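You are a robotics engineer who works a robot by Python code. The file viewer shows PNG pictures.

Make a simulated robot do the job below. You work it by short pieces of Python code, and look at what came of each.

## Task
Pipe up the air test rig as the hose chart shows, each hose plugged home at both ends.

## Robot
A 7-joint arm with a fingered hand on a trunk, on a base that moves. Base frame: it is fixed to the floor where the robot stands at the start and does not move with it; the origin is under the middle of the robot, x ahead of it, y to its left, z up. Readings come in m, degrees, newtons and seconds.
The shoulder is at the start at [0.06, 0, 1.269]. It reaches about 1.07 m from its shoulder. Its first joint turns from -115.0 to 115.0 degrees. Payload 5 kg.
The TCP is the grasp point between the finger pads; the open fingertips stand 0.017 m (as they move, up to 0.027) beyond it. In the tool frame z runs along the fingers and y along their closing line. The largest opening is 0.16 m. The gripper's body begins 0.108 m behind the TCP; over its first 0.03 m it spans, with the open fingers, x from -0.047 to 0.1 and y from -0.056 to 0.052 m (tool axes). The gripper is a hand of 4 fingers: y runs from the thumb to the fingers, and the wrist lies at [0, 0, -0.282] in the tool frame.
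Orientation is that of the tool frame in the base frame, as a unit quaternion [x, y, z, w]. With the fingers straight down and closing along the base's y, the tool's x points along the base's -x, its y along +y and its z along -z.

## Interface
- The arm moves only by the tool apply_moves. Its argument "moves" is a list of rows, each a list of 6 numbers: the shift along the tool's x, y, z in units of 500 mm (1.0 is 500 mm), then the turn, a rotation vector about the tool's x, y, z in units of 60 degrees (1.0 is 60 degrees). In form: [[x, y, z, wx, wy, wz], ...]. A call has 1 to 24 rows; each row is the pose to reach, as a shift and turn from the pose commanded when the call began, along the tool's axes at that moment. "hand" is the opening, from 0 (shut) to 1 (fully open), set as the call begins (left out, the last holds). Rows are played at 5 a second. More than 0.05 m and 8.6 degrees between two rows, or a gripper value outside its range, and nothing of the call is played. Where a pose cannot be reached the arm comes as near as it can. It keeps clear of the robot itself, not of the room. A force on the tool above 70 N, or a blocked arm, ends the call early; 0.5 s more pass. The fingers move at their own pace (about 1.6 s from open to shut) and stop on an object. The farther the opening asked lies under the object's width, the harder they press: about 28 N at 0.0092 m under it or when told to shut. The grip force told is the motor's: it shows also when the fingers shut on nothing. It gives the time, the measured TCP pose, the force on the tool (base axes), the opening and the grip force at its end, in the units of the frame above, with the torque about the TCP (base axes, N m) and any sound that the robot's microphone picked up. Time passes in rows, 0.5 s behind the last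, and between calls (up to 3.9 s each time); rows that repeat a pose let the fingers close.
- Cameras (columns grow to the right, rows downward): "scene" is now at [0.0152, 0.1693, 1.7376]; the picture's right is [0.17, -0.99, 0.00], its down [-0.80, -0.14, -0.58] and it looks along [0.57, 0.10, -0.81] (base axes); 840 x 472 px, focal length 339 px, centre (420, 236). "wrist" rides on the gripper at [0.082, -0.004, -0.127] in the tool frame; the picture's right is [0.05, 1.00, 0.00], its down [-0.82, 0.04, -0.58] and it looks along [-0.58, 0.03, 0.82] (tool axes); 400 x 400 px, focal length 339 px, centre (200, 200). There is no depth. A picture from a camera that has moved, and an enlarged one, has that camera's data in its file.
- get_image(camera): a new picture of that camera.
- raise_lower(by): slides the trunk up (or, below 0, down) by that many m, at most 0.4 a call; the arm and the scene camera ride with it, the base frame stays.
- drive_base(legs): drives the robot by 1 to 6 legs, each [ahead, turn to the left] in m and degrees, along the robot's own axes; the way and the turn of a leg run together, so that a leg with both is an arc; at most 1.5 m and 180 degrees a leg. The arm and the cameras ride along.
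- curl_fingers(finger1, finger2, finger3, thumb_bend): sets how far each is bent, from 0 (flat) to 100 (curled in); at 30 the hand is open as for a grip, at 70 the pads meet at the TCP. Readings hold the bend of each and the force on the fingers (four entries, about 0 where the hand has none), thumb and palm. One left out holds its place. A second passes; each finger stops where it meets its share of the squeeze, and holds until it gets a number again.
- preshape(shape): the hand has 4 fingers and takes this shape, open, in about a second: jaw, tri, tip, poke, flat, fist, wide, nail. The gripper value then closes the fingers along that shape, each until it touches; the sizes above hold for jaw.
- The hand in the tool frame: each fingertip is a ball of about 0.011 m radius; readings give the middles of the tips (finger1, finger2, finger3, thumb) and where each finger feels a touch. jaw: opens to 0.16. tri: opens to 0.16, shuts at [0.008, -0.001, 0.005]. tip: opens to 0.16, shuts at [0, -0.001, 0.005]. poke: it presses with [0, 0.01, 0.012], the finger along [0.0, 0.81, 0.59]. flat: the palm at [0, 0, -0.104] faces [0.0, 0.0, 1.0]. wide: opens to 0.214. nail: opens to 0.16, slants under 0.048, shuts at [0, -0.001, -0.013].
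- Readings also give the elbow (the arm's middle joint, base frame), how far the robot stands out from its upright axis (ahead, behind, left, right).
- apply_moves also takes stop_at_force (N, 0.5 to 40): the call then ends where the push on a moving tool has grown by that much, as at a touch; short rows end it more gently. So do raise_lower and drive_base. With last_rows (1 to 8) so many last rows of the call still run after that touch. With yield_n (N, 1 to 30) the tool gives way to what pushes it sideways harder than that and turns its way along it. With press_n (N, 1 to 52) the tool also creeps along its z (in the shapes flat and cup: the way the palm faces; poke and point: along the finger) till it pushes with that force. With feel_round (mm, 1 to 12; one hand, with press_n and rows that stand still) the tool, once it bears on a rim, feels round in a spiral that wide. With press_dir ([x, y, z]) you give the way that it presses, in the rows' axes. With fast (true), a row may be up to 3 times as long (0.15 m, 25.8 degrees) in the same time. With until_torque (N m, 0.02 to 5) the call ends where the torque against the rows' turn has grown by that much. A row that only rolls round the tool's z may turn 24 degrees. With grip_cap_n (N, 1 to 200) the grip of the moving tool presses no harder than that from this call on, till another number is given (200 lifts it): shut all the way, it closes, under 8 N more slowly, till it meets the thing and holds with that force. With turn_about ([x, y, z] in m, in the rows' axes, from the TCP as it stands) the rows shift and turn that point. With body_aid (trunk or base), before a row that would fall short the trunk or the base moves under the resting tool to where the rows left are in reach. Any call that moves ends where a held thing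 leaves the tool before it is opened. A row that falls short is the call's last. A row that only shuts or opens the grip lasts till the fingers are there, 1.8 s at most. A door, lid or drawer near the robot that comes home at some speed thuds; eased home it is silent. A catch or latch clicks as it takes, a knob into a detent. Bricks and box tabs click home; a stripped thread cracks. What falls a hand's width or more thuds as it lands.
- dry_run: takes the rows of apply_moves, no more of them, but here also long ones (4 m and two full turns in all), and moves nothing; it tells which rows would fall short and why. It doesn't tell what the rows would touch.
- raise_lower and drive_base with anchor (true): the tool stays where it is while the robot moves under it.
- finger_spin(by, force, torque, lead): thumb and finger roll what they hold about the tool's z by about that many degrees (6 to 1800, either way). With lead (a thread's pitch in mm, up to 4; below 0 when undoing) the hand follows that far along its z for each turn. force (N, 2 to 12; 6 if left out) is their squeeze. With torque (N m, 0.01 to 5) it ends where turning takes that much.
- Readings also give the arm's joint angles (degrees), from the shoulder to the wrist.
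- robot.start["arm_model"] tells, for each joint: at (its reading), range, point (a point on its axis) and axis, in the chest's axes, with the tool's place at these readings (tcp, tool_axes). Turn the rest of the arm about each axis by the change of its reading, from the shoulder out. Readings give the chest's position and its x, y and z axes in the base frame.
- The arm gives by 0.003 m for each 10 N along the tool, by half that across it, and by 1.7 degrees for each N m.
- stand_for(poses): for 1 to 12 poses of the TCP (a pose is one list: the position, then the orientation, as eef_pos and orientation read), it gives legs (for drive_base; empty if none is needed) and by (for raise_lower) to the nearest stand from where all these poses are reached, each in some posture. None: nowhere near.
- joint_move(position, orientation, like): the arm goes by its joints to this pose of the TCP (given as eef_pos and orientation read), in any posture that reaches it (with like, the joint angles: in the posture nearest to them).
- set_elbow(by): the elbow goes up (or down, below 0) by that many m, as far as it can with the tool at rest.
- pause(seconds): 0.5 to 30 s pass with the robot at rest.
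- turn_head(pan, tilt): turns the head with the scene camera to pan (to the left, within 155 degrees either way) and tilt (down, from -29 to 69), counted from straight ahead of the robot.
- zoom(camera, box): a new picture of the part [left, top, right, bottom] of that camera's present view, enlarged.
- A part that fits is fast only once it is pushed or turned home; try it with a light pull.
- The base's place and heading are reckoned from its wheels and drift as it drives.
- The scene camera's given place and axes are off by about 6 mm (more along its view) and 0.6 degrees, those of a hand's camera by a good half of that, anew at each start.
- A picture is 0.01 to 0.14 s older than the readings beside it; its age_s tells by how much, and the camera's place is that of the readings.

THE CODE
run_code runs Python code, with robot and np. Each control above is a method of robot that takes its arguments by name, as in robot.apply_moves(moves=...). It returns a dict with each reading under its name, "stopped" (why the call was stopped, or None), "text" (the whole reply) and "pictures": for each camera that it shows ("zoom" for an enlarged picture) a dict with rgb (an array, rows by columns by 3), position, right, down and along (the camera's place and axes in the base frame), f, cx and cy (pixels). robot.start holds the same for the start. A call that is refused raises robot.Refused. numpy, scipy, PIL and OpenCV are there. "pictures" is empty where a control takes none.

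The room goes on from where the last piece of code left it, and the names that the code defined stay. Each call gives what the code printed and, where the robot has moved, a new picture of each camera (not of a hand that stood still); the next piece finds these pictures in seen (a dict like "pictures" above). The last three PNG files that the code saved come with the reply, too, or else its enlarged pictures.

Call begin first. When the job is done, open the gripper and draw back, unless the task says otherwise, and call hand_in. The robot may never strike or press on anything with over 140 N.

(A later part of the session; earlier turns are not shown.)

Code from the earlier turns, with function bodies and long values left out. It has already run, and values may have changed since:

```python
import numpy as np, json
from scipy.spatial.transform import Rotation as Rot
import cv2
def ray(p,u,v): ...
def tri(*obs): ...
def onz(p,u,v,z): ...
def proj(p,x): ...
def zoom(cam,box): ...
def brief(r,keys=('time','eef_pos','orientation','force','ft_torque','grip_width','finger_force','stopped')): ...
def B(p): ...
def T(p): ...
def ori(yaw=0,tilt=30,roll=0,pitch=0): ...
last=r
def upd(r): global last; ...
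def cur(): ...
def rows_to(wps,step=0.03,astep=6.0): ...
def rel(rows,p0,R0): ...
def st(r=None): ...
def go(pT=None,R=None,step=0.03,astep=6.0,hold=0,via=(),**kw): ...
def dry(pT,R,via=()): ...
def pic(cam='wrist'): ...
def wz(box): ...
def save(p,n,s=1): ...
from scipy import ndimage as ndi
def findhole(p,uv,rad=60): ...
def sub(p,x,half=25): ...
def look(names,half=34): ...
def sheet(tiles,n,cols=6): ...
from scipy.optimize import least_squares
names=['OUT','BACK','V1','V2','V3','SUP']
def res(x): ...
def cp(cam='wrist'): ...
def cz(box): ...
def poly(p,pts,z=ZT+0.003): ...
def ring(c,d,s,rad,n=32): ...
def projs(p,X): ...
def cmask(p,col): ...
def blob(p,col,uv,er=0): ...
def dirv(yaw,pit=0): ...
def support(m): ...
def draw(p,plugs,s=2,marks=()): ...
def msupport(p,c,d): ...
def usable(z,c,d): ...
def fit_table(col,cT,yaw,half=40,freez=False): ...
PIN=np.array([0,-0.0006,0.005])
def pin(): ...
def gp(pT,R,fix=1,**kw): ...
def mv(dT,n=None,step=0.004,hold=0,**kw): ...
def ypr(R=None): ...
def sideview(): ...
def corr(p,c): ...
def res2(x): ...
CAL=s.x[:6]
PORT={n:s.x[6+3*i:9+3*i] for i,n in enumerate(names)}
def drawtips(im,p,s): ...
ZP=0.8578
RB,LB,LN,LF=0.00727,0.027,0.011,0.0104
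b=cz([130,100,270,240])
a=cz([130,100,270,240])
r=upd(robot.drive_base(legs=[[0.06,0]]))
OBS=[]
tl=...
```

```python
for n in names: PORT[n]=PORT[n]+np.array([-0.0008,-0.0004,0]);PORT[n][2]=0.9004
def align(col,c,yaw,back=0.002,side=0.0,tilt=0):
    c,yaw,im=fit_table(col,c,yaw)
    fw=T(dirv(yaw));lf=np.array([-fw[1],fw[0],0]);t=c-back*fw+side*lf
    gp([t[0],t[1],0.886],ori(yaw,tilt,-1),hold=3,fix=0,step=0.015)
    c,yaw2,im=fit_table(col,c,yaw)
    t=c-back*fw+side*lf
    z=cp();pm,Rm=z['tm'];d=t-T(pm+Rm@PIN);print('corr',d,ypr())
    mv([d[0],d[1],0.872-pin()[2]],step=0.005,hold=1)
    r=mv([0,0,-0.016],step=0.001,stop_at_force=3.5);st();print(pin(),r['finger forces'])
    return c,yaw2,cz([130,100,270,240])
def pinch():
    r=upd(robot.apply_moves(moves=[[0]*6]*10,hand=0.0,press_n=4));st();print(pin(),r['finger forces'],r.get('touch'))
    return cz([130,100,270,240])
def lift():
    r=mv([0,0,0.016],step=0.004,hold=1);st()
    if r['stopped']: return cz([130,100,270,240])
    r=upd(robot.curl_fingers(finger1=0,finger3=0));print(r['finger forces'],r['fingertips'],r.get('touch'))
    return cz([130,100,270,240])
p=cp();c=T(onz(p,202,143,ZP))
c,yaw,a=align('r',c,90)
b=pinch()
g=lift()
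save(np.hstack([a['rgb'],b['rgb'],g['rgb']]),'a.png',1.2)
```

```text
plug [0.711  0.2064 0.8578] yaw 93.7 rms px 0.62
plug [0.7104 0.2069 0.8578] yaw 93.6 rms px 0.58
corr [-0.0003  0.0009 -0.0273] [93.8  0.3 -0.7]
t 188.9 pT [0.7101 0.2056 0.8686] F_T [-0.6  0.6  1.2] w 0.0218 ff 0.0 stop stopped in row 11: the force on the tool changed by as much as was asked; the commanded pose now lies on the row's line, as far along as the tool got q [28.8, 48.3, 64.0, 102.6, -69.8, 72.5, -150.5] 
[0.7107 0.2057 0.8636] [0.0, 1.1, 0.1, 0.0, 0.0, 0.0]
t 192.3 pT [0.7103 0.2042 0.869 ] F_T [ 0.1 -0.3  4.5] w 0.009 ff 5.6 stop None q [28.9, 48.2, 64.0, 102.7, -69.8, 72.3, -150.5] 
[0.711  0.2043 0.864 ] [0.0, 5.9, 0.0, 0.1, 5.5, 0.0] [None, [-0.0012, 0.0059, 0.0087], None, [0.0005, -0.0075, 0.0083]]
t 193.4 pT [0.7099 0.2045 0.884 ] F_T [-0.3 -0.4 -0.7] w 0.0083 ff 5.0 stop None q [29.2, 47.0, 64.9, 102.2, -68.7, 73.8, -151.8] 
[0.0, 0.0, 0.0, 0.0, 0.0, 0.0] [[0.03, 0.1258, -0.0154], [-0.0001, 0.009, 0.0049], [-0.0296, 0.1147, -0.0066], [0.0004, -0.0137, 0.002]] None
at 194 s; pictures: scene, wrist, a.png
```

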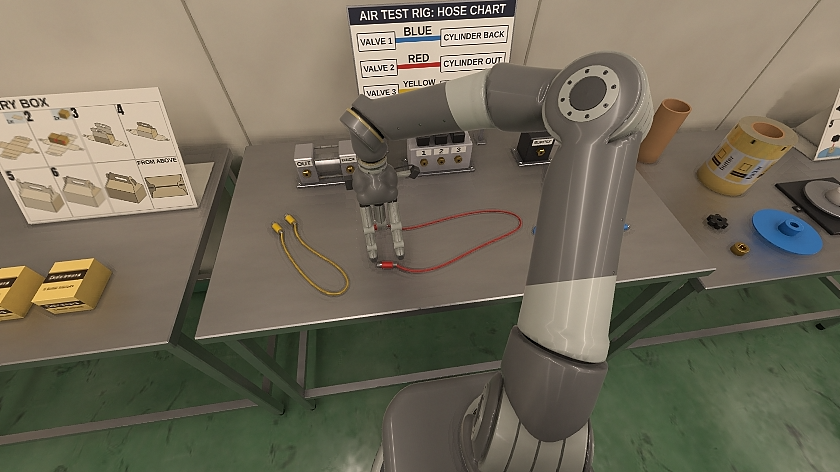

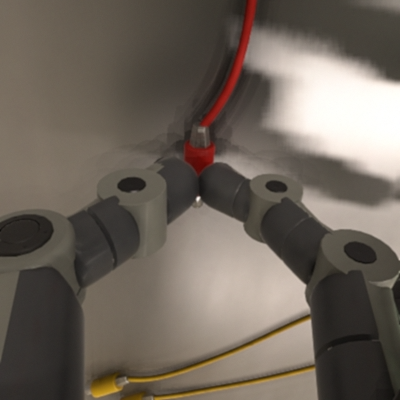

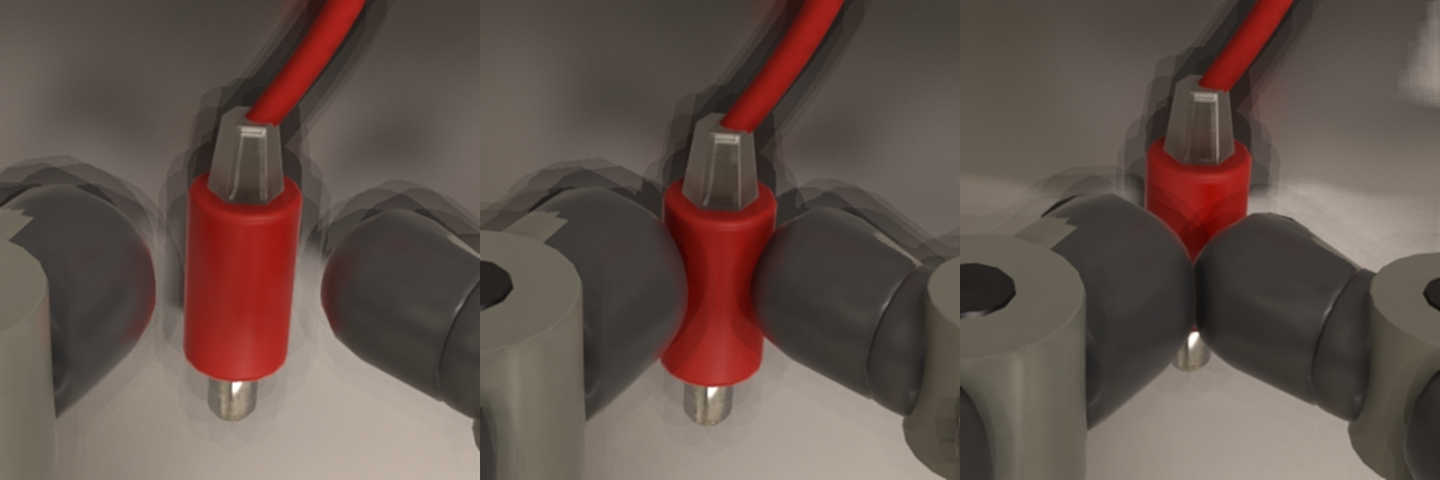

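```python
r=mv([0,0,0.03],step=0.01)
r=upd(robot.preshape(shape='nail'))
r=go(hold=10,hand=0.155);st();print(r['fingertips'])
PIN=np.array([0,-0.0007,-0.0128])
def align(col,c,yaw,back=0.002,side=0.0,tilt=0,roll=2):
    c,yaw,im=fit_table(col,c,yaw)
    fw=T(dirv(yaw));lf=np.array([-fw[1],fw[0],0]);t=c-back*fw+side*lf
    gp([t[0],t[1],0.893],ori(yaw,tilt,roll),hold=3,fix=0,step=0.015)
    c,yaw2,im=fit_table(col,c,yaw)
    t=c-back*fw+side*lf
    z=cp();pm,Rm=z['tm'];d=t-T(pm+Rm@PIN);print('corr',d,ypr())
    mv([d[0],d[1],0.874-pin()[2]],step=0.005,hold=1)
    r=mv([0,0,-0.018],step=0.001,stop_at_force=3.5);st();print(pin(),r['finger forces'])
    return c,yaw2,cz([130,120,270,260])
c,yaw,a=align('r',c,93)
r=upd(robot.apply_moves(moves=[[0]*6]*4,press_n=4));st();print(pin(),r['finger forces'],r.get('touch'),r['fingertips'])
save(a,'a.png',2)
```

```text
t 201.3 pT [0.7099 0.2037 0.9164] F_T [-0.   0.  -0.1] w 0.0245 ff 0.1 stop None q [30.2, 44.5, 66.5, 100.7, -66.7, 77.0, -155.1] 
[[0.0301, 0.1168, -0.0072], [0.0006, 0.0217, -0.012], [-0.0302, 0.1242, -0.0141], [-0.0002, -0.0262, -0.0143]]
plug [0.711  0.2081 0.8578] yaw 94.1 rms px 0.83
plug [0.7108 0.2094 0.8578] yaw 94.1 rms px 0.66
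corr [-0.0006  0.0021 -0.0345] [94.2  0.3  2. ]
t 206.8 pT [0.711  0.2094 0.85  ] F_T [-0.2  0.2  1.1] w 0.0246 ff 0.0 stop stopped in row 12: the force on the tool changed by as much as was asked; the commanded pose now lies on the row's line, as far along as the tool got q [26.3, 51.0, 61.7, 100.2, -69.7, 73.9, -152.2] 
[0.7121 0.2094 0.8628] [0.1, 0.0, 0.1, 0.0, 1.1, 0.0]
t 207.7 pT [0.7108 0.2096 0.8496] F_T [ 0.3 -0.5  2.9] w 0.0247 ff 0.0 stop None q [26.3, 51.0, 61.7, 100.3, -69.7, 73.7, -152.1] 
[0.7119 0.2096 0.8624] [0.1, 0.0, 0.0, 0.0, 2.7, 0.1] [None, None, None, [0.0004, -0.0254, -0.0013]] [[0.0301, 0.1243, -0.015], [0.0006, 0.0217, -0.012], [-0.0302, 0.1242, -0.0141], [0.0002, -0.0245, -0.014]]
at 208 s; pictures: scene, wrist, a.png
```

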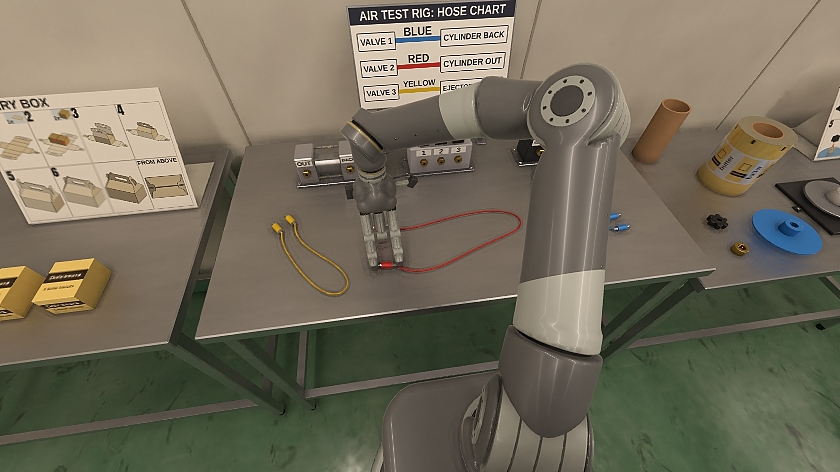

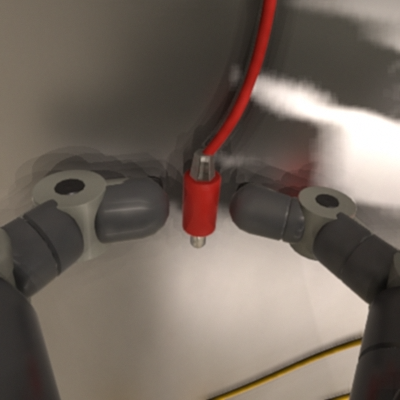

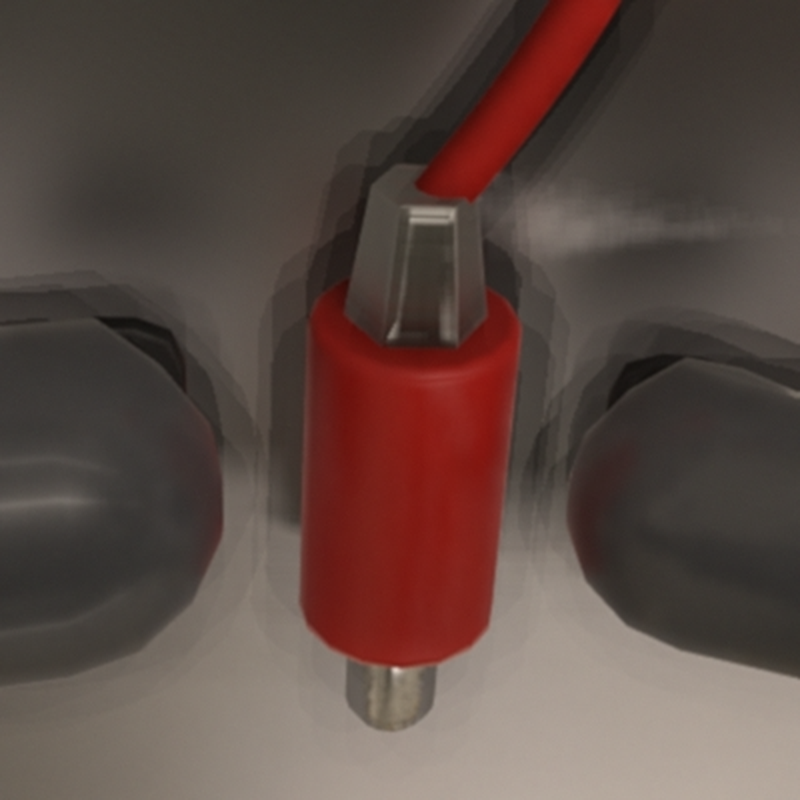

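```python
r=upd(robot.apply_moves(moves=[[0,0,0,0.4/60*k,0,0] for k in (1,2,3,3,3)],press_n=4));st();print(pin(),ypr(),r['finger forces'],r.get('touch'))
r=upd(robot.apply_moves(moves=[[0]*6]*10,hand=0.0,press_n=3,grip_cap_n=5));st();print(pin(),r['finger forces'],r.get('touch'),r['fingertips'])
a=cz([130,120,270,260])
r=mv([0,0,0.032],step=0.008,hold=1);st();print(pin(),r['finger forces'],r.get('touch'),r['fingertips'])
b=cz([130,120,270,260])
save(np.hstack([a['rgb'],b['rgb']]),'a.png',1.5)
```

```text
t 209.2 pT [0.71   0.2093 0.8492] F_T [-0.2 -0.5  4.9] w 0.0247 ff 0.0 stop None q [26.5, 50.5, 61.8, 101.3, -70.2, 72.6, -150.8] 
[0.7109 0.2093 0.862 ] [94.1  0.1  1. ] [0.7, 0.0, 0.5, 0.0, 3.6, 0.0] [[0.0227, 0.1259, -0.0102], None, [-0.0243, 0.118, -0.0085], [0.0002, -0.0247, -0.0027]]
t 212.4 pT [0.7093 0.2084 0.8535] F_T [-2.  -0.3  4.9] w 0.0094 ff 4.8 stop None q [26.3, 50.4, 61.8, 100.5, -69.5, 74.0, -152.1] 
[0.7104 0.2084 0.8663] [3.9, 3.6, 1.2, 0.1, 3.7, 0.0] [[0.0298, 0.1077, 0.0053], [0.0, 0.0054, -0.0101], [-0.03, 0.11, 0.0061], [0.0002, -0.0082, -0.0102]] [[0.0309, 0.1088, -0.0026], [0.0004, 0.0135, -0.0123], [-0.0305, 0.1111, -0.0027], [-0.0002, -0.0196, -0.014]]
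t 213.7 pT [0.71   0.2085 0.8817] F_T [-0.1  0.9  0.3] w 0.0094 ff 4.2 stop None q [27.6, 47.4, 63.7, 100.6, -67.9, 75.3, -153.6] 
[0.7109 0.2085 0.8945] [0.0, 3.7, 0.0, 0.0, 3.7, 0.0] [None, [0.0004, 0.0041, -0.0104], None, [0.0006, -0.0095, -0.0103]] [[0.0296, 0.101, 0.0012], [0.0004, 0.0135, -0.0123], [-0.0299, 0.1083, -0.0023], [-0.0002, -0.0196, -0.014]]
at 214 s; pictures: scene, wrist, a.png
```

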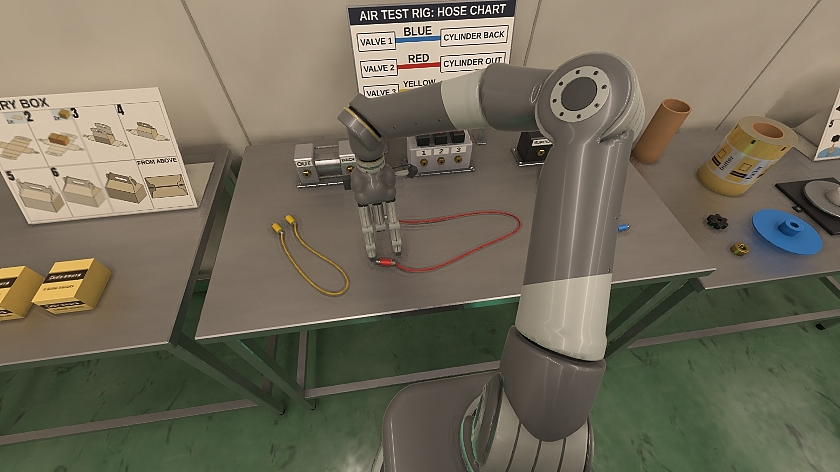

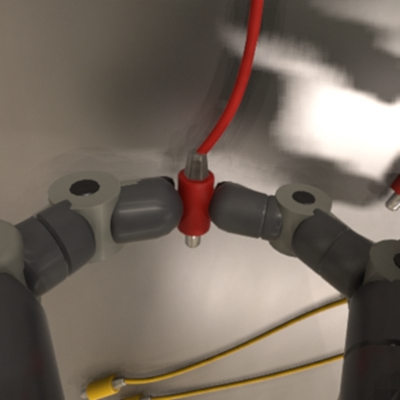

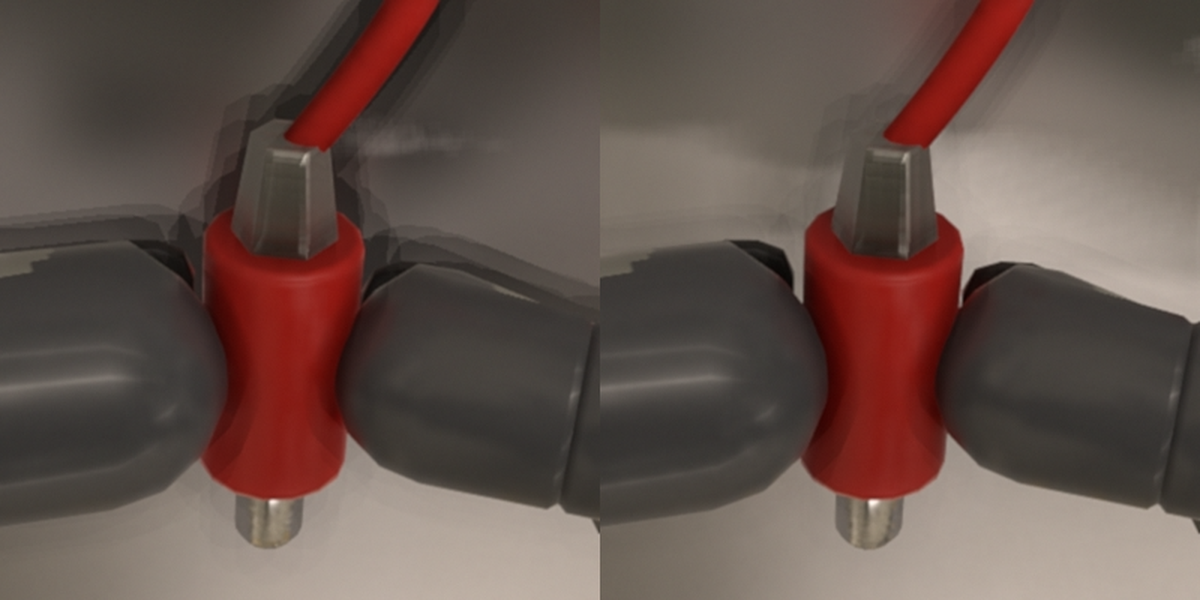

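```python
def fs(r=None):
    r=r or last;print('  ff',r['finger forces'],'tips',r['fingertips'],'touch',r.get('touch'),r['bend'])
for cap in (12,200):
    r=upd(robot.apply_moves(moves=[[0]*6]*8,hand=0.0,grip_cap_n=cap));st();fs()
a=cz([130,120,270,260])
save(np.hstack([b['rgb'],a['rgb']]),'a.png',1.5)
```

```text
t 215.6 pT [0.7101 0.2086 0.8815] F_T [ 0.1 -0.1 -0.1] w 0.0076 ff 11.8 stop None q [27.6, 47.5, 63.6, 100.5, -68.0, 75.4, -153.6] 
  ff [0.1, 9.9, 0.0, 0.0, 9.9, 0.0] tips [[0.0297, 0.0955, 0.0043], [0.0004, 0.0135, -0.0123], [-0.0293, 0.1047, -0.0007], [0.0006, -0.019, -0.0138]] touch [None, [0.0005, 0.0058, -0.0088], None, [-0.0006, -0.0092, -0.0108]] [27.0, 74.0, 17.0, 58.0]
t 217.3 pT [0.71   0.2086 0.8814] F_T [ 0.1 -0.1 -0.2] w 0.0052 ff 28.3 stop None q [27.6, 47.5, 63.6, 100.5, -68.0, 75.4, -153.6] 
  ff [0.1, 23.8, 0.0, 0.0, 23.7, 0.0] tips [[0.0304, 0.0951, 0.0048], [0.0004, 0.0135, -0.0123], [-0.0293, 0.1047, -0.0007], [-0.0006, -0.0161, -0.0139]] touch [None, [0.0, 0.0057, -0.0105], None, [-0.0002, -0.0082, -0.0111]] [27.0, 74.0, 17.0, 59.0]
at 217 s; pictures: scene, wrist, a.png
```

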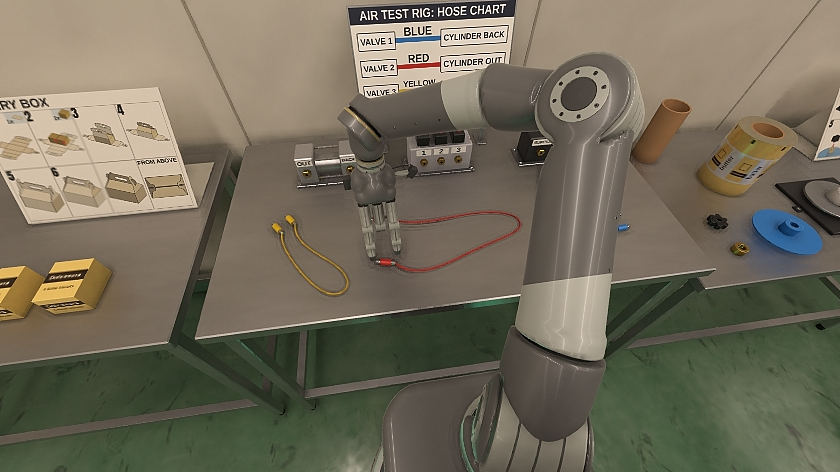

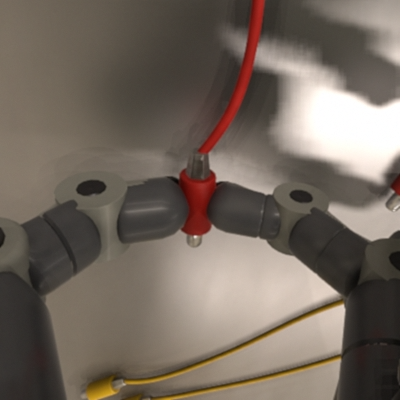

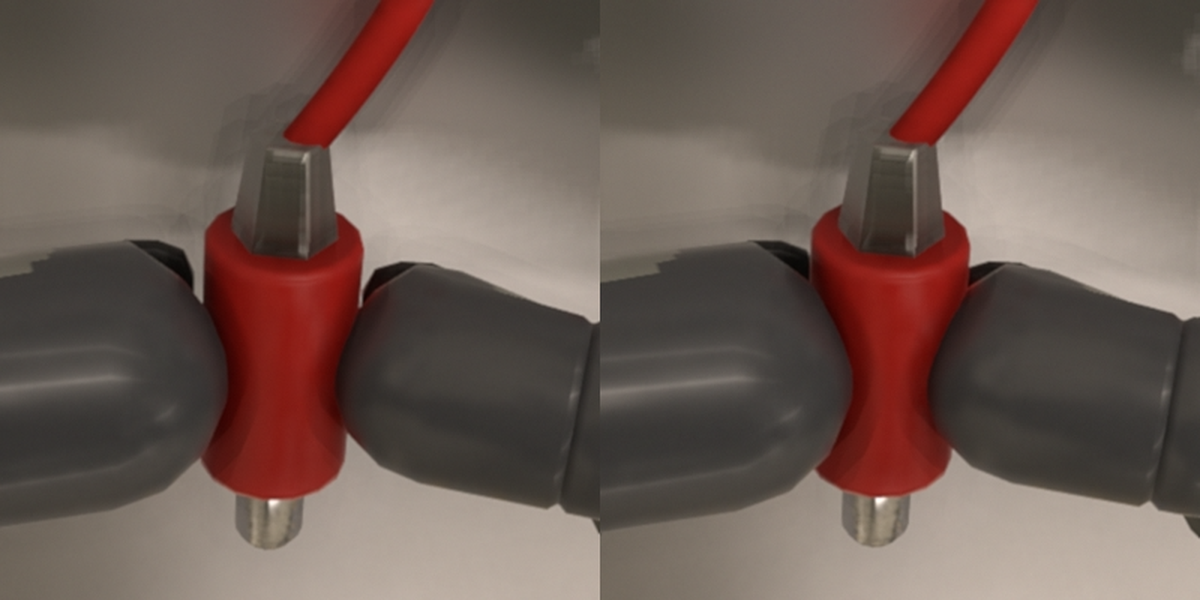

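```python
r=upd(robot.curl_fingers(finger1=0,finger3=0));r=upd(robot.pause(seconds=1));st();fs()
def inhand(col,z0=-0.0085,box=(140,135,260,255),show=True):
    z=cz(list(box));pm,Rm=z['tm']
    m=cmask(z,col);m=ndi.binary_opening(m,structure=cv2.getStructuringElement(cv2.MORPH_ELLIPSE,(5,5)))
    c0=pm+Rm@np.array([-0.002,-0.001,z0]);d0=-Rm[:,0]
    # drop the hose: keep only what lies near the barrel
    uv=np.vstack([projs(z,ring(c0,d0,s_*(LB/2+0.003),RB+0.004)) for s_ in(-1,1)])
    keep=np.zeros(m.shape,np.uint8);cv2.fillConvexPoly(keep,cv2.convexHull(uv.astype(np.int32)),1)
    m=m&(keep>0);lab,n=ndi.label(m);ar=ndi.sum(m,lab,range(1,n+1));m=np.isin(lab,[k+1 for k in range(n) if ar[k]>0.15*max(ar)])
    sp=support(m);ok=usable(z,c0,d0)
    def pose(x):
        y,t=np.radians(x[3:5]);return np.array(x[:3]),np.array([-np.cos(y)*np.cos(t),np.sin(y)*np.cos(t),-np.sin(t)])
    def f(x):
        c,d=pose(x);return np.r_[(msupport(z,pm+Rm@c,Rm@d)-sp)[ok],(x[2]-z0)/0.0005,x[4]/1.5]
    s=least_squares(f,[-0.002,-0.001,z0,0,0],x_scale=[1e-3,1e-3,1e-3,1,1],loss='soft_l1')
    c,d=pose(s.x);print('in hand mm',(c*1000).round(1),'yaw(left),pitch(up)',s.x[3:].round(1),'rms',np.sqrt(np.mean(s.fun**2)).round(2))
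    return c,d,draw(z,[(pm+Rm@c,Rm@d)],2)
HC,HD,im=inhand('r');save(im,'a.png')
```

```text
t 219.3 pT [0.7101 0.2086 0.8814] F_T [-0.1  0.1 -0.1] w 0.1317 ff 23.5 stop None q [27.6, 47.5, 63.6, 100.5, -68.0, 75.4, -153.6] 
  ff [0.0, 24.0, 0.0, 0.0, 24.0, 0.1] tips [[0.0308, 0.1252, -0.0159], [0.0001, 0.0127, -0.0125], [-0.0299, 0.1186, -0.0088], [-0.0006, -0.0161, -0.0139]] touch [None, [0.0008, 0.0058, -0.0101], None, [-0.0001, -0.0086, -0.0112]] [0.0, 74.0, 6.0, 59.0]
in hand mm [-0.9 -2.1 -8.4] yaw(left),pitch(up) [ 0.1 -3.3] rms 2.11
at 219 s; pictures: scene, wrist, a.png
```

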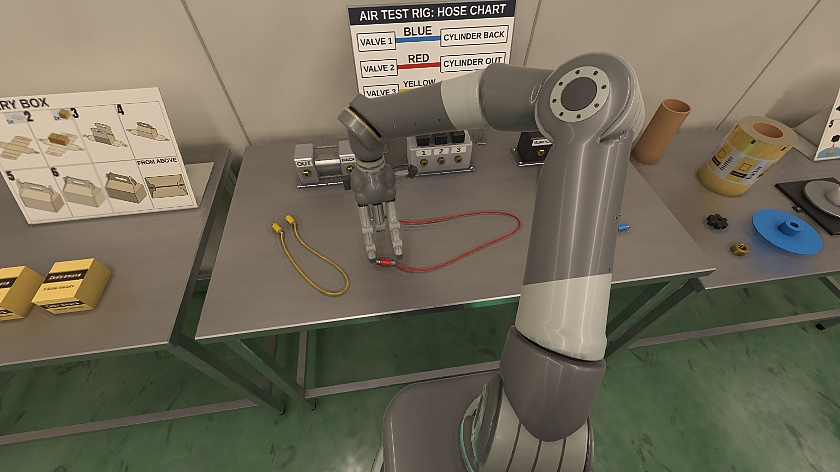

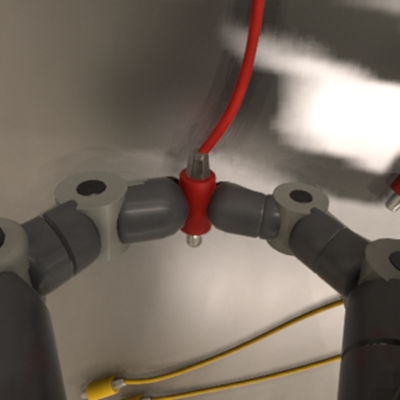

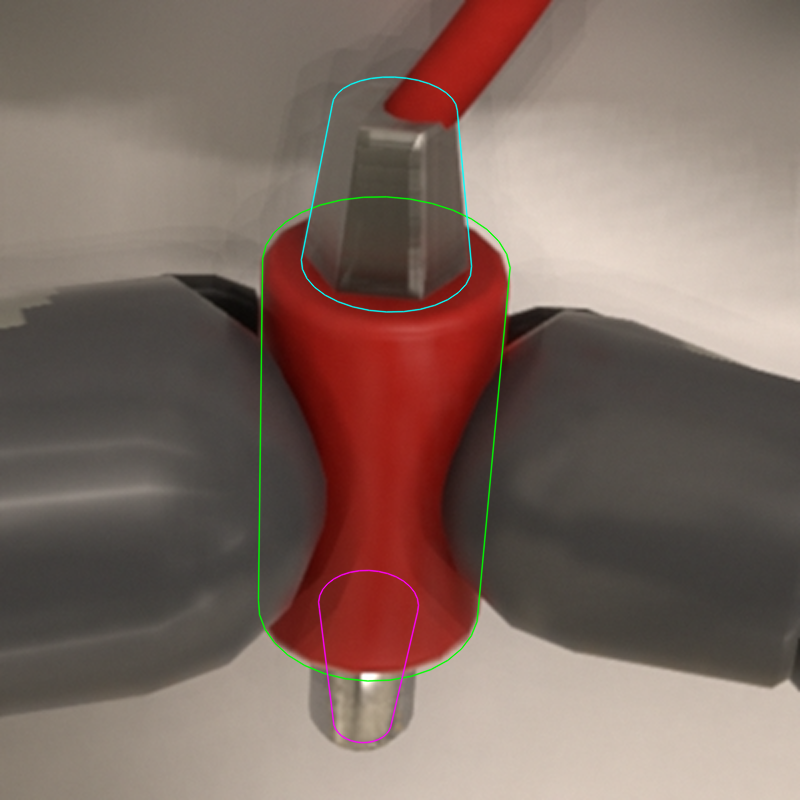

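```python
HD=np.array([-1.,0,0])
def nose_tool(): return HC+HD*(LB/2+LN)
def nose():
    p,R=cur();return T(p+R@nose_tool())
def gn(nT,R,fix=1,**kw):
    r=go(np.array(nT)-T(R@nose_tool()),R,**kw)
    for i in range(fix):
        if r['stopped']: break
        if np.linalg.norm(nose()-nT)>0.0012 or Rot.from_matrix(cur()[1].T@R).magnitude()>0.008: r=go(np.array(nT)-T(R@nose_tool()),R,hold=2)
    return r
gn([0.76,0.15,0.94],ori(55,0,0),step=0.015,astep=4,fix=0);st()
gn([0.80,0.013,0.93],ori(0,0,0),step=0.015,astep=4,hold=3,fix=0);st();fs()
A1=cp();save(A1,'a.png',2)
S1=zoom('scene',[390,105,490,185]);save(S1,'b.png')
```

```text
t 221.8 pT [0.743  0.1304 0.932 ] F_T [-0.3  0.3 -0.3] w 0.1316 ff 23.7 stop None q [33.7, 41.7, 60.9, 95.5, -61.5, 79.1, -130.2] 
t 225.4 pT [0.7746 0.0154 0.9244] F_T [-0.   0.1 -0.1] w 0.1316 ff 24.0 stop None q [37.4, 40.7, 50.4, 90.9, -55.4, 76.2, -90.4] 
  ff [0.1, 23.9, 0.0, 0.1, 23.8, 0.0] tips [[0.0308, 0.1252, -0.0159], [0.0001, 0.0127, -0.0125], [-0.0299, 0.1186, -0.0088], [-0.0006, -0.0161, -0.0139]] touch [None, [0.0006, 0.0049, -0.0101], None, [-0.0002, -0.0081, -0.0108]] [0.0, 74.0, 6.0, 59.0]
at 225 s; pictures: scene, wrist, a.png, b.png
```

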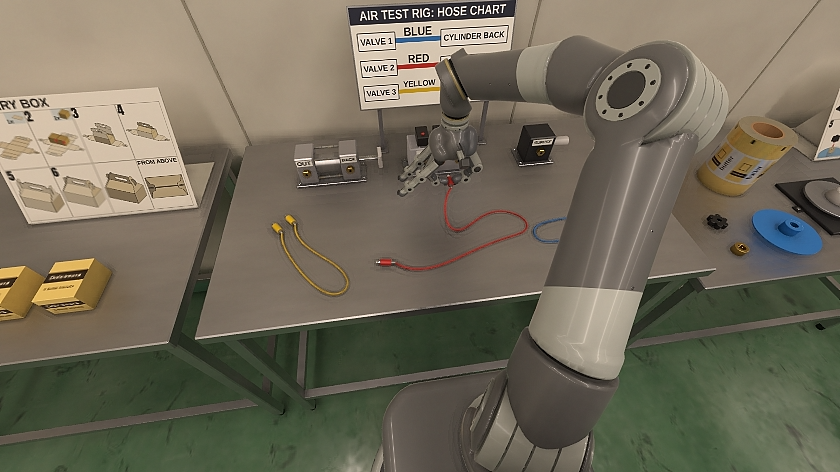

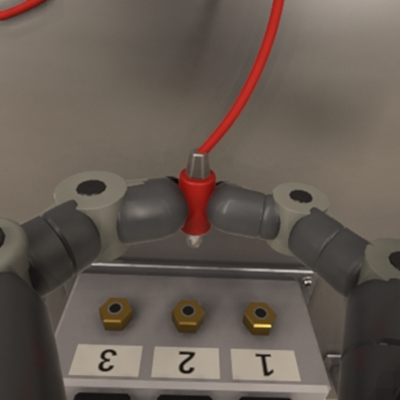

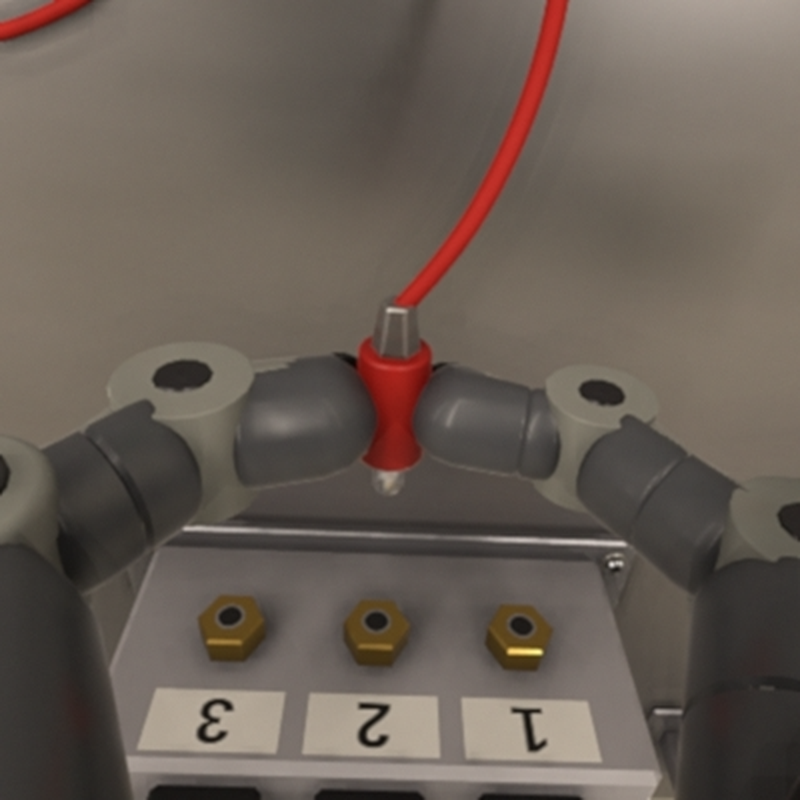

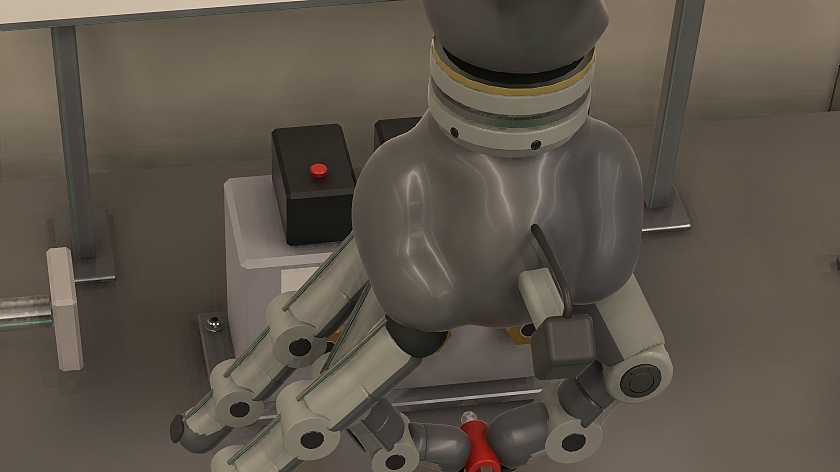

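```python
def ona(p,u,v,a):
    o,d=ray(p,u,v);o,d=T(o),T(d);return o+d*(a-o[0])/d[0]
for n,uv in dict(V1=(521,625),V2=(376,621),V3=(230,616)).items(): print(n,ona(A1,uv[0]/2,uv[1]/2,0.8895),PORT[n])
print('hex base', T(onz(A1,376/2,665/2,0.9004+0.0105)),'hex front', T(onz(A1,376/2,645/2,0.9004+0.0105)))
print('block top left',ona(A1,657/2,771/2,0.903))
e=ona(S1,240,266,0.903);print('scene block corner',e)
b0=T(onz(S1,287,244,e[2]+0.003));print('sol bottom',b0,ona(S1,287,195,b0[0]),ona(S1,352,190,b0[0]))
print('plate',T(onz(S1,70,370,0.88)),ona(S1,62,308,0.915))
```

```text
V1 [0.8895 0.0622 0.8989] [0.8895 0.0625 0.9004]
V2 [0.8895 0.0121 0.8997] [0.8895 0.0125 0.9004]
V3 [ 0.8895 -0.0376  0.9001] [ 0.8895 -0.0373  0.9004]
hex base [0.898  0.0128 0.9109] hex front [0.887  0.0125 0.9109]
block top left [0.903  0.1006 0.9403]
scene block corner [0.903  0.1144 0.9455]
sol bottom [0.9123 0.091  0.9485] [0.9123 0.0908 0.9758] [0.9123 0.0606 0.9755]
plate [0.9179 0.1988 0.88  ] [0.915  0.1991 0.9207]
at 225 s; pictures: none, as the robot has not moved
```

```python
Ri=ori(0,0,48)
P=PORT['V2']
dry(P+[0.012,0,0]-T(Ri@nose_tool()),Ri)
gn(P+[-0.06,0,0.02],Ri,step=0.015,astep=4,fix=0);st()
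gn(P+[-0.02,0,0],Ri,step=0.008,hold=3,fix=2);st();print(nose(),ypr(),last['elbow'])
def portview(n,box=(130,190,270,330)):
    z=cz(list(box));pm,Rm=z['tm'];uv=proj(z,B(PORT[n]));h=findhole(z,uv,80)
    im=draw(z,[(pm+Rm@HC,Rm@HD)],2,marks=[B(PORT[n])])
    N=T(pm+Rm@nose_tool())
    if h is not None:
        X=ona(z,*h[0],PORT[n][0]);cv2.drawMarker(im,(int(h[0][0]*2),int(h[0][1]*2)),(0,255,0),cv2.MARKER_TILTED_CROSS,12,1)
        print('hole seen',X,'minus map',X-PORT[n],'hole-nose',X-N)
    else: print('no hole; map-nose',PORT[n]-N);X=None
    return im,X,N
im,X,N=portview('V2');save(im,'a.png')
```

```text
every row is in reach
fingertips at the last pose, as now bent (base frame): [[0.738, 0.426, 0.999], [0.795, 0.37, 0.912], [0.793, 0.45, 0.989], [0.803, 0.351, 0.891]]
t 228.6 pT [0.8038 0.0194 0.9142] F_T [ 0.1 -0.   0. ] w 0.1316 ff 23.5 stop None q [55.3, 67.3, 64.8, 76.4, -33.8, 83.2, -119.2] 
t 232.3 pT [0.8456 0.0208 0.8954] F_T [-0.1  0.2  0.2] w 0.1316 ff 23.9 stop None q [48.3, 71.3, 62.2, 65.5, -36.2, 87.6, -122.1] 
[0.871  0.0133 0.8995] [ 0.2  0.1 47.9] [0.5048, -0.0058, 1.1732]
hole seen [0.8895 0.0118 0.8998] minus map [ 0.     -0.0007 -0.0006] hole-nose [ 0.0188 -0.0006 -0.0005]
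at 233 s; pictures: scene, wrist, a.png
```

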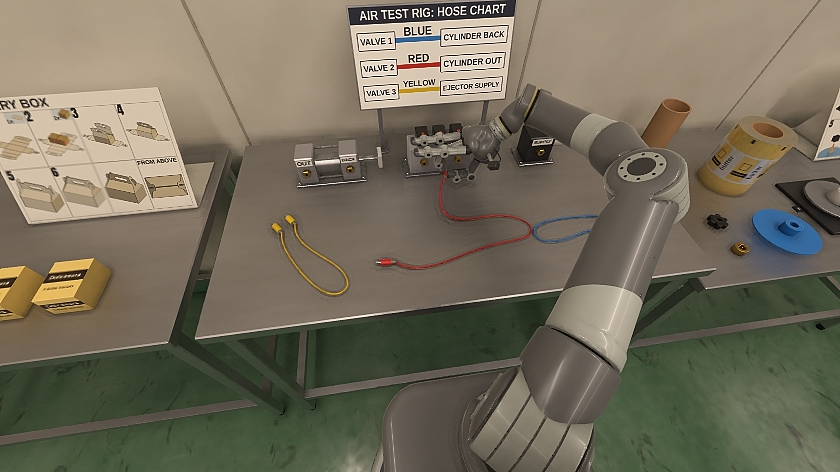

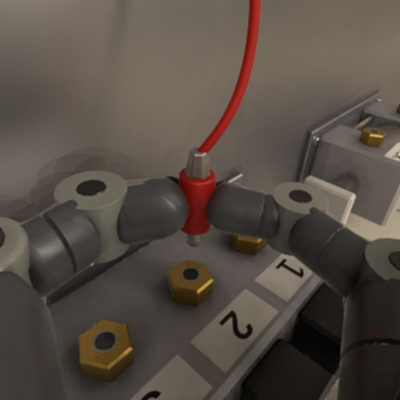

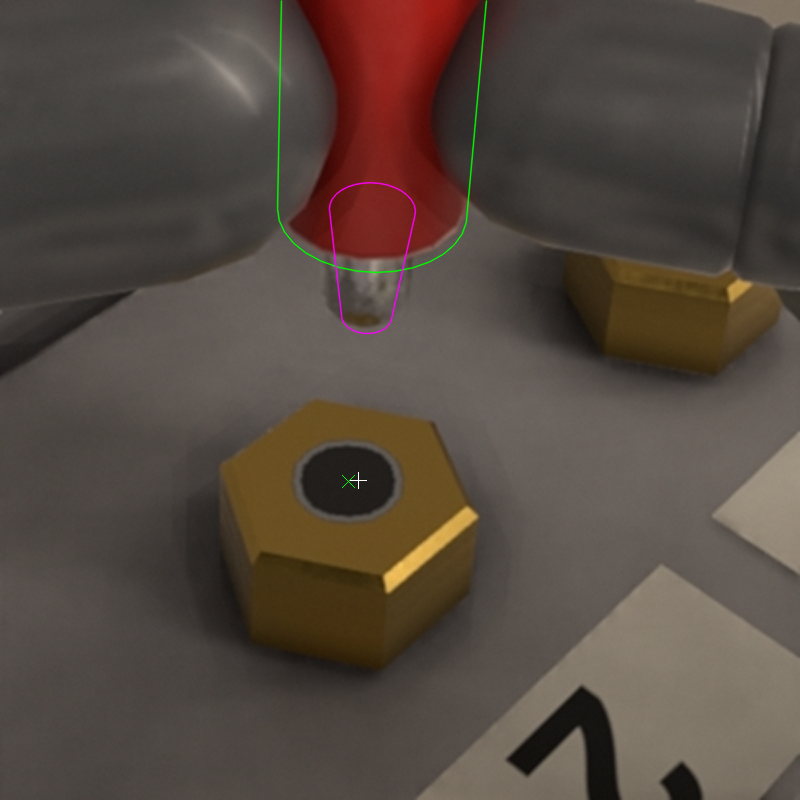

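```python
d=X-N
mv([0.012,d[1],d[2]],step=0.004,hold=2);print(nose())
im0,X,N=portview('V2')
r=mv([0.02,0,0],step=0.001,stop_at_force=4);st();print(nose(),'depth',nose()[0]-P[0]);fs();print(r['text'][-300:])
im,_,_=portview('V2');save(np.hstack([im0,im]),'a.png')
```

```text
[0.8825 0.0122 0.8999]
hole seen [0.8895 0.0107 0.9004] minus map [ 0.     -0.0019 -0.    ] hole-nose [ 0.0068 -0.0011  0.0007]
t 237.2 pT [0.8691 0.0192 0.8968] F_T [0.4 0.1 0.4] w 0.1316 ff 23.7 stop stopped in row 14: the force on the tool changed by as much as was asked; the commanded pose now lies on the row's line, as far along as the tool got q [44.1, 73.2, 61.0, 57.8, -37.5, 91.7, -124.2] 
[0.8945 0.0116 0.901 ] depth 0.004974955690348892
  ff [0.1, 23.8, 0.0, 0.0, 23.9, 0.1] tips [[0.0308, 0.1252, -0.0159], [0.0001, 0.0127, -0.0125], [-0.0299, 0.1186, -0.0088], [-0.0006, -0.0161, -0.0139]] touch [None, [-0.0004, 0.0059, -0.0098], None, [0.0, -0.0092, -0.0108]] [0.0, 74.0, 6.0, 59.0]
tion: [0.0978, 0.0933, 1.0644]
chest axes: [[0.9154, 0.4026, -0.0001], [-0.4026, 0.9154, 0.0001], [0.0001, -0.0001, 1.0]]
head pan, tilt: [-7.9, 52.1]
stopped in row 14: the force on the tool changed by as much as was asked; the commanded pose now lies on the row's line, as far along as the tool got
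hole seen [0.8895 0.0095 0.9023] minus map [ 0.     -0.003   0.0019] hole-nose [-0.0047 -0.002   0.0015]
at 237 s; pictures: scene, wrist, a.png
```

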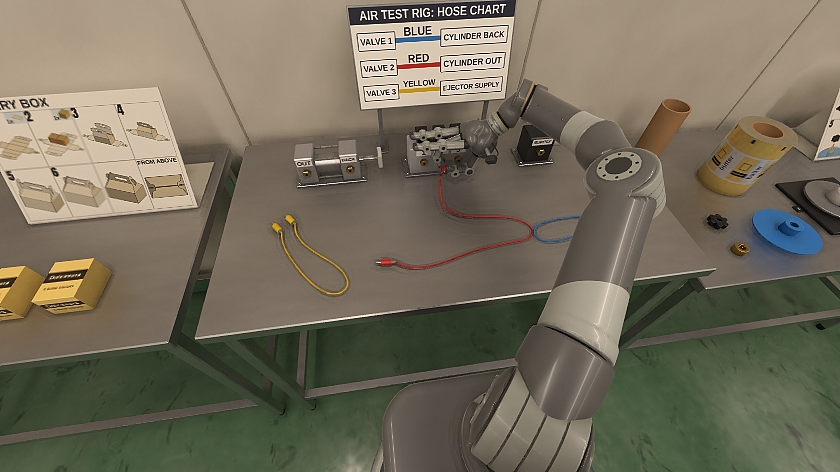

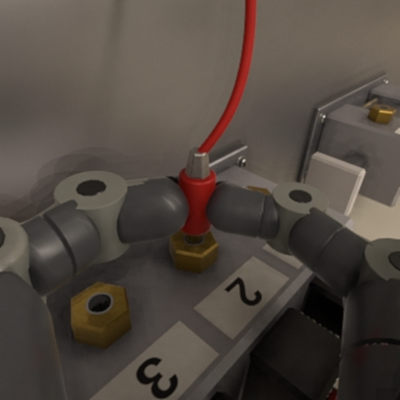

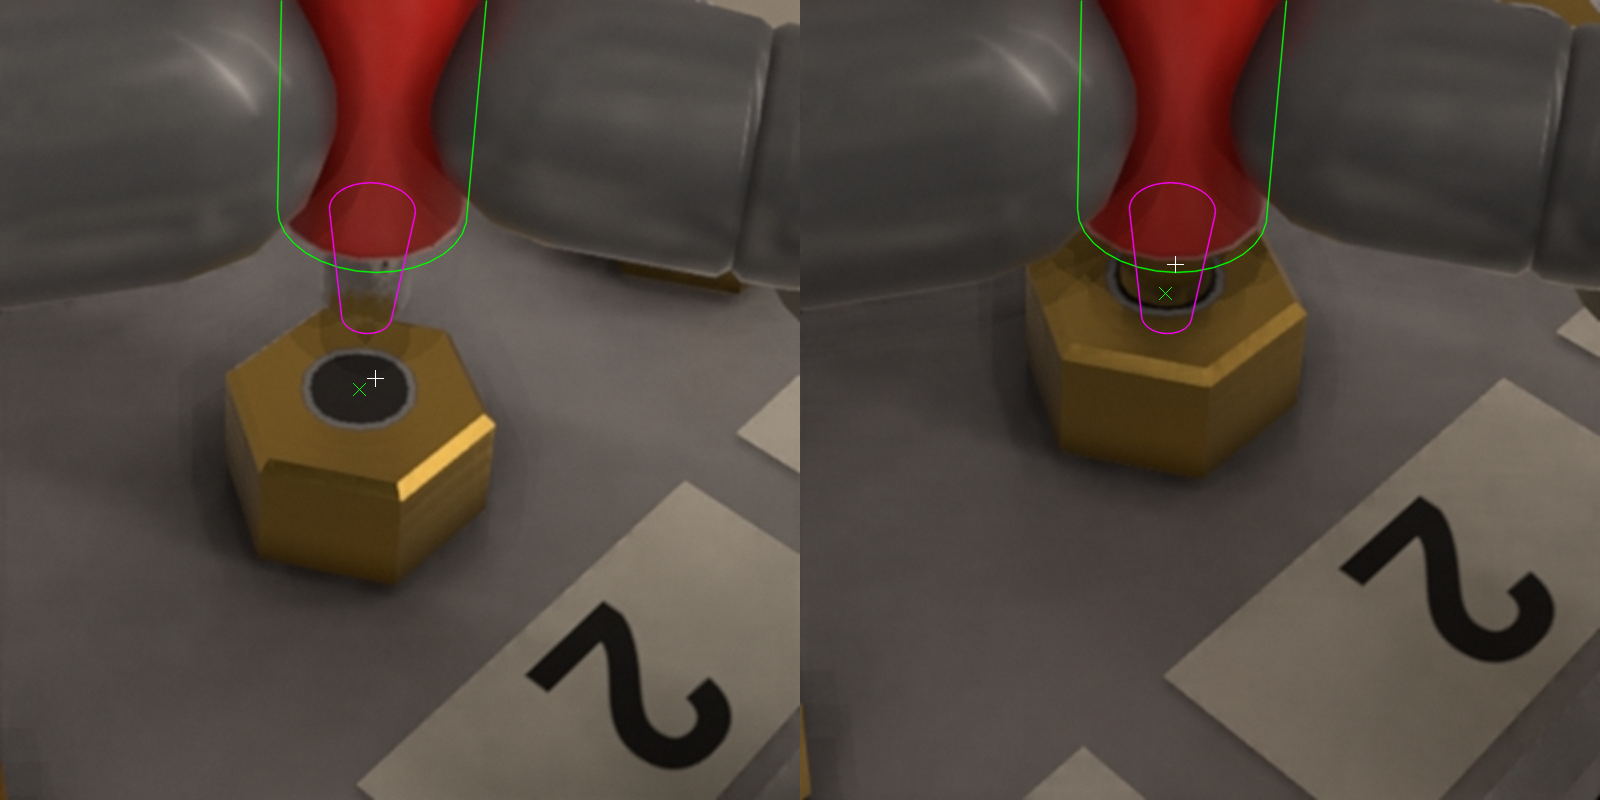

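```python
def extra(r):
    ls=[l for l in r['text'].split('\n') if not any(l.startswith(k) for k in ('time','eef_pos','orientation','force','mean force','ft_torque','grip_w','finger','shape','bend','touch','joint','elbow','trunk','robot x','stands','chest','head pan'))]
    return ls
for i in range(12):
    r=mv([0.001,0,0],n=1,hold=2);F=T(r.get('mean force',r['force']))
    print(i,'depth %.1f'%((nose()[0]-P[0])*1000),F.round(1),r['finger forces'],extra(r))
    if F[0]<-13 or r['stopped']: break
im,_,_=portview('V2',(130,140,270,280));save(im,'a.png')
```

```text
0 depth 5.4 [-4.  -0.4  0.1] [0.0, 24.1, 0.0, 0.0, 23.6, 0.0] []
1 depth 5.4 [-4.7 -0.1 -0.3] [0.0, 24.2, 0.0, 0.0, 23.8, 0.1] []
2 depth 6.8 [-4.8 -1.1  0.5] [0.1, 24.1, 0.0, 0.0, 24.3, 0.0] []
3 depth 6.8 [-4.1 -1.3  0.4] [0.0, 23.9, 0.0, 0.0, 24.2, 0.0] []
4 depth 7.1 [-5.2 -0.3  0.9] [0.0, 24.2, 0.0, 0.0, 23.9, 0.1] []
5 depth 6.7 [-7.2 -0.8  0.3] [0.1, 24.2, 0.0, 0.1, 24.1, 0.0] []
6 depth 7.0 [-9.1 -0.4  0.7] [0.1, 24.5, 0.0, 0.0, 23.8, 0.0] []
7 depth 7.8 [-11.4  -0.1  -0.6] [0.0, 23.9, 0.0, 0.1, 23.8, 0.0] []
8 depth 8.4 [-13.6  -1.1   0.4] [0.0, 24.2, 0.1, 0.0, 24.5, 0.0] []
hole seen [0.8895 0.0091 0.9016] minus map [ 0.     -0.0034  0.0012] hole-nose [-0.0085 -0.003   0.0013]
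at 244 s; pictures: scene, wrist, a.png
```

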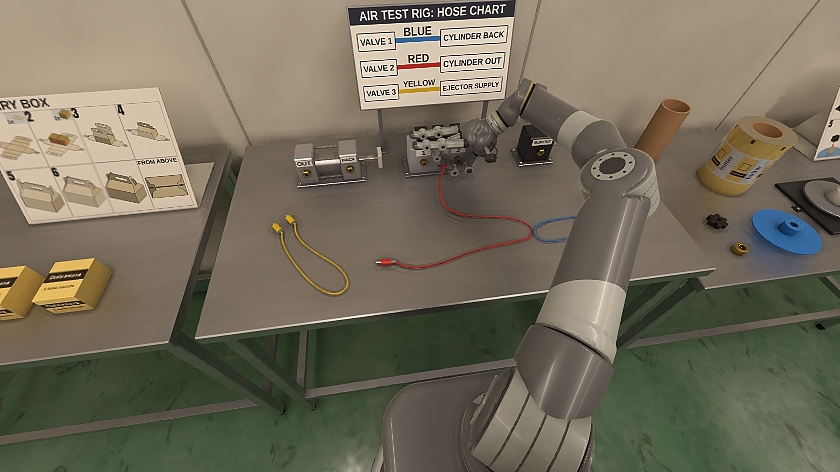

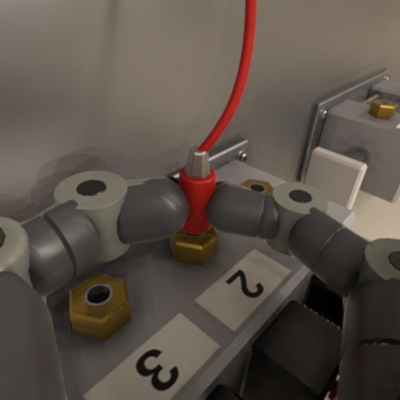

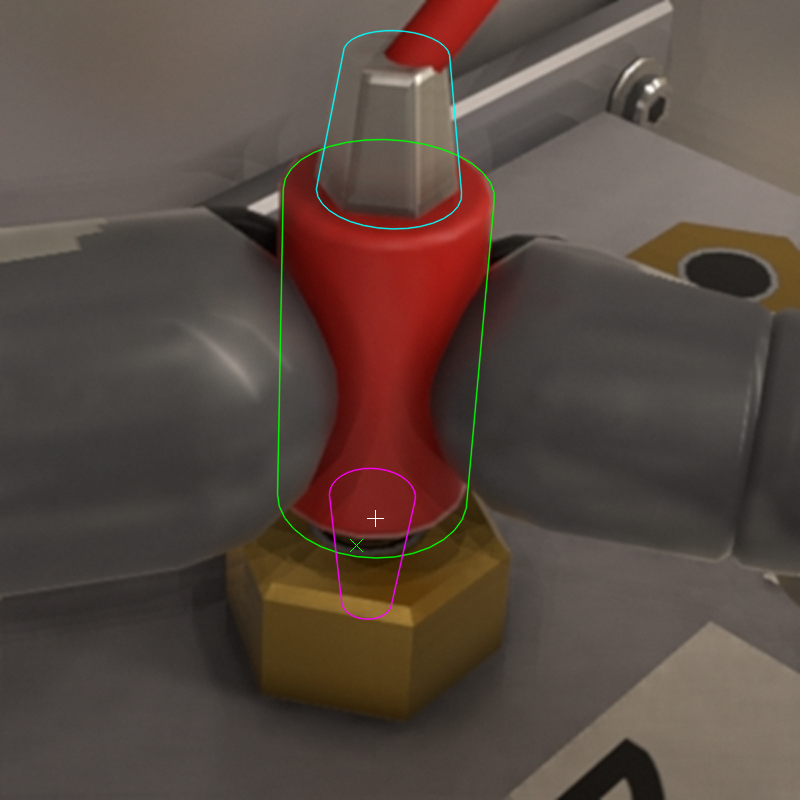

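```python
for i in range(8):
    r=mv([0.001,0,0],n=1,hold=2);F=T(r.get('mean force',r['force']))
    print(i,'depth %.1f'%((nose()[0]-P[0])*1000),F.round(1),T(r['ft_torque']).round(2),r['finger forces'],extra(r))
    if F[0]<-24 or r['stopped'] or extra(r): break
im,_,_=portview('V2',(130,140,270,280));save(im,'a.png');fs()
```

```text
0 depth 9.8 [-16.2  -1.3   0.5] [ 0.01 -0.08 -0.13] [0.0, 24.3, 0.0, 0.0, 24.6, 0.0] []
1 depth 11.5 [-11.9  -1.2  -0.7] [-0.01 -0.03 -0.08] [0.1, 23.7, 0.0, 0.1, 25.3, 0.0] []
2 depth 12.1 [-11.9  -1.5   0.3] [-0.   -0.08 -0.1 ] [0.0, 24.2, 0.0, 0.0, 24.8, 0.0] ['heard: snap']
no hole; map-nose [-0.0118  0.0003 -0.0001]
  ff [0.0, 24.2, 0.0, 0.0, 24.8, 0.0] tips [[0.0308, 0.1252, -0.0159], [0.0001, 0.0127, -0.0125], [-0.0299, 0.1186, -0.0088], [-0.0006, -0.0161, -0.0139]] touch [None, [0.0, 0.0045, -0.0098], None, [-0.0003, -0.0076, -0.0106]] [0.0, 74.0, 6.0, 59.0]
at 246 s; pictures: scene, wrist, a.png
```

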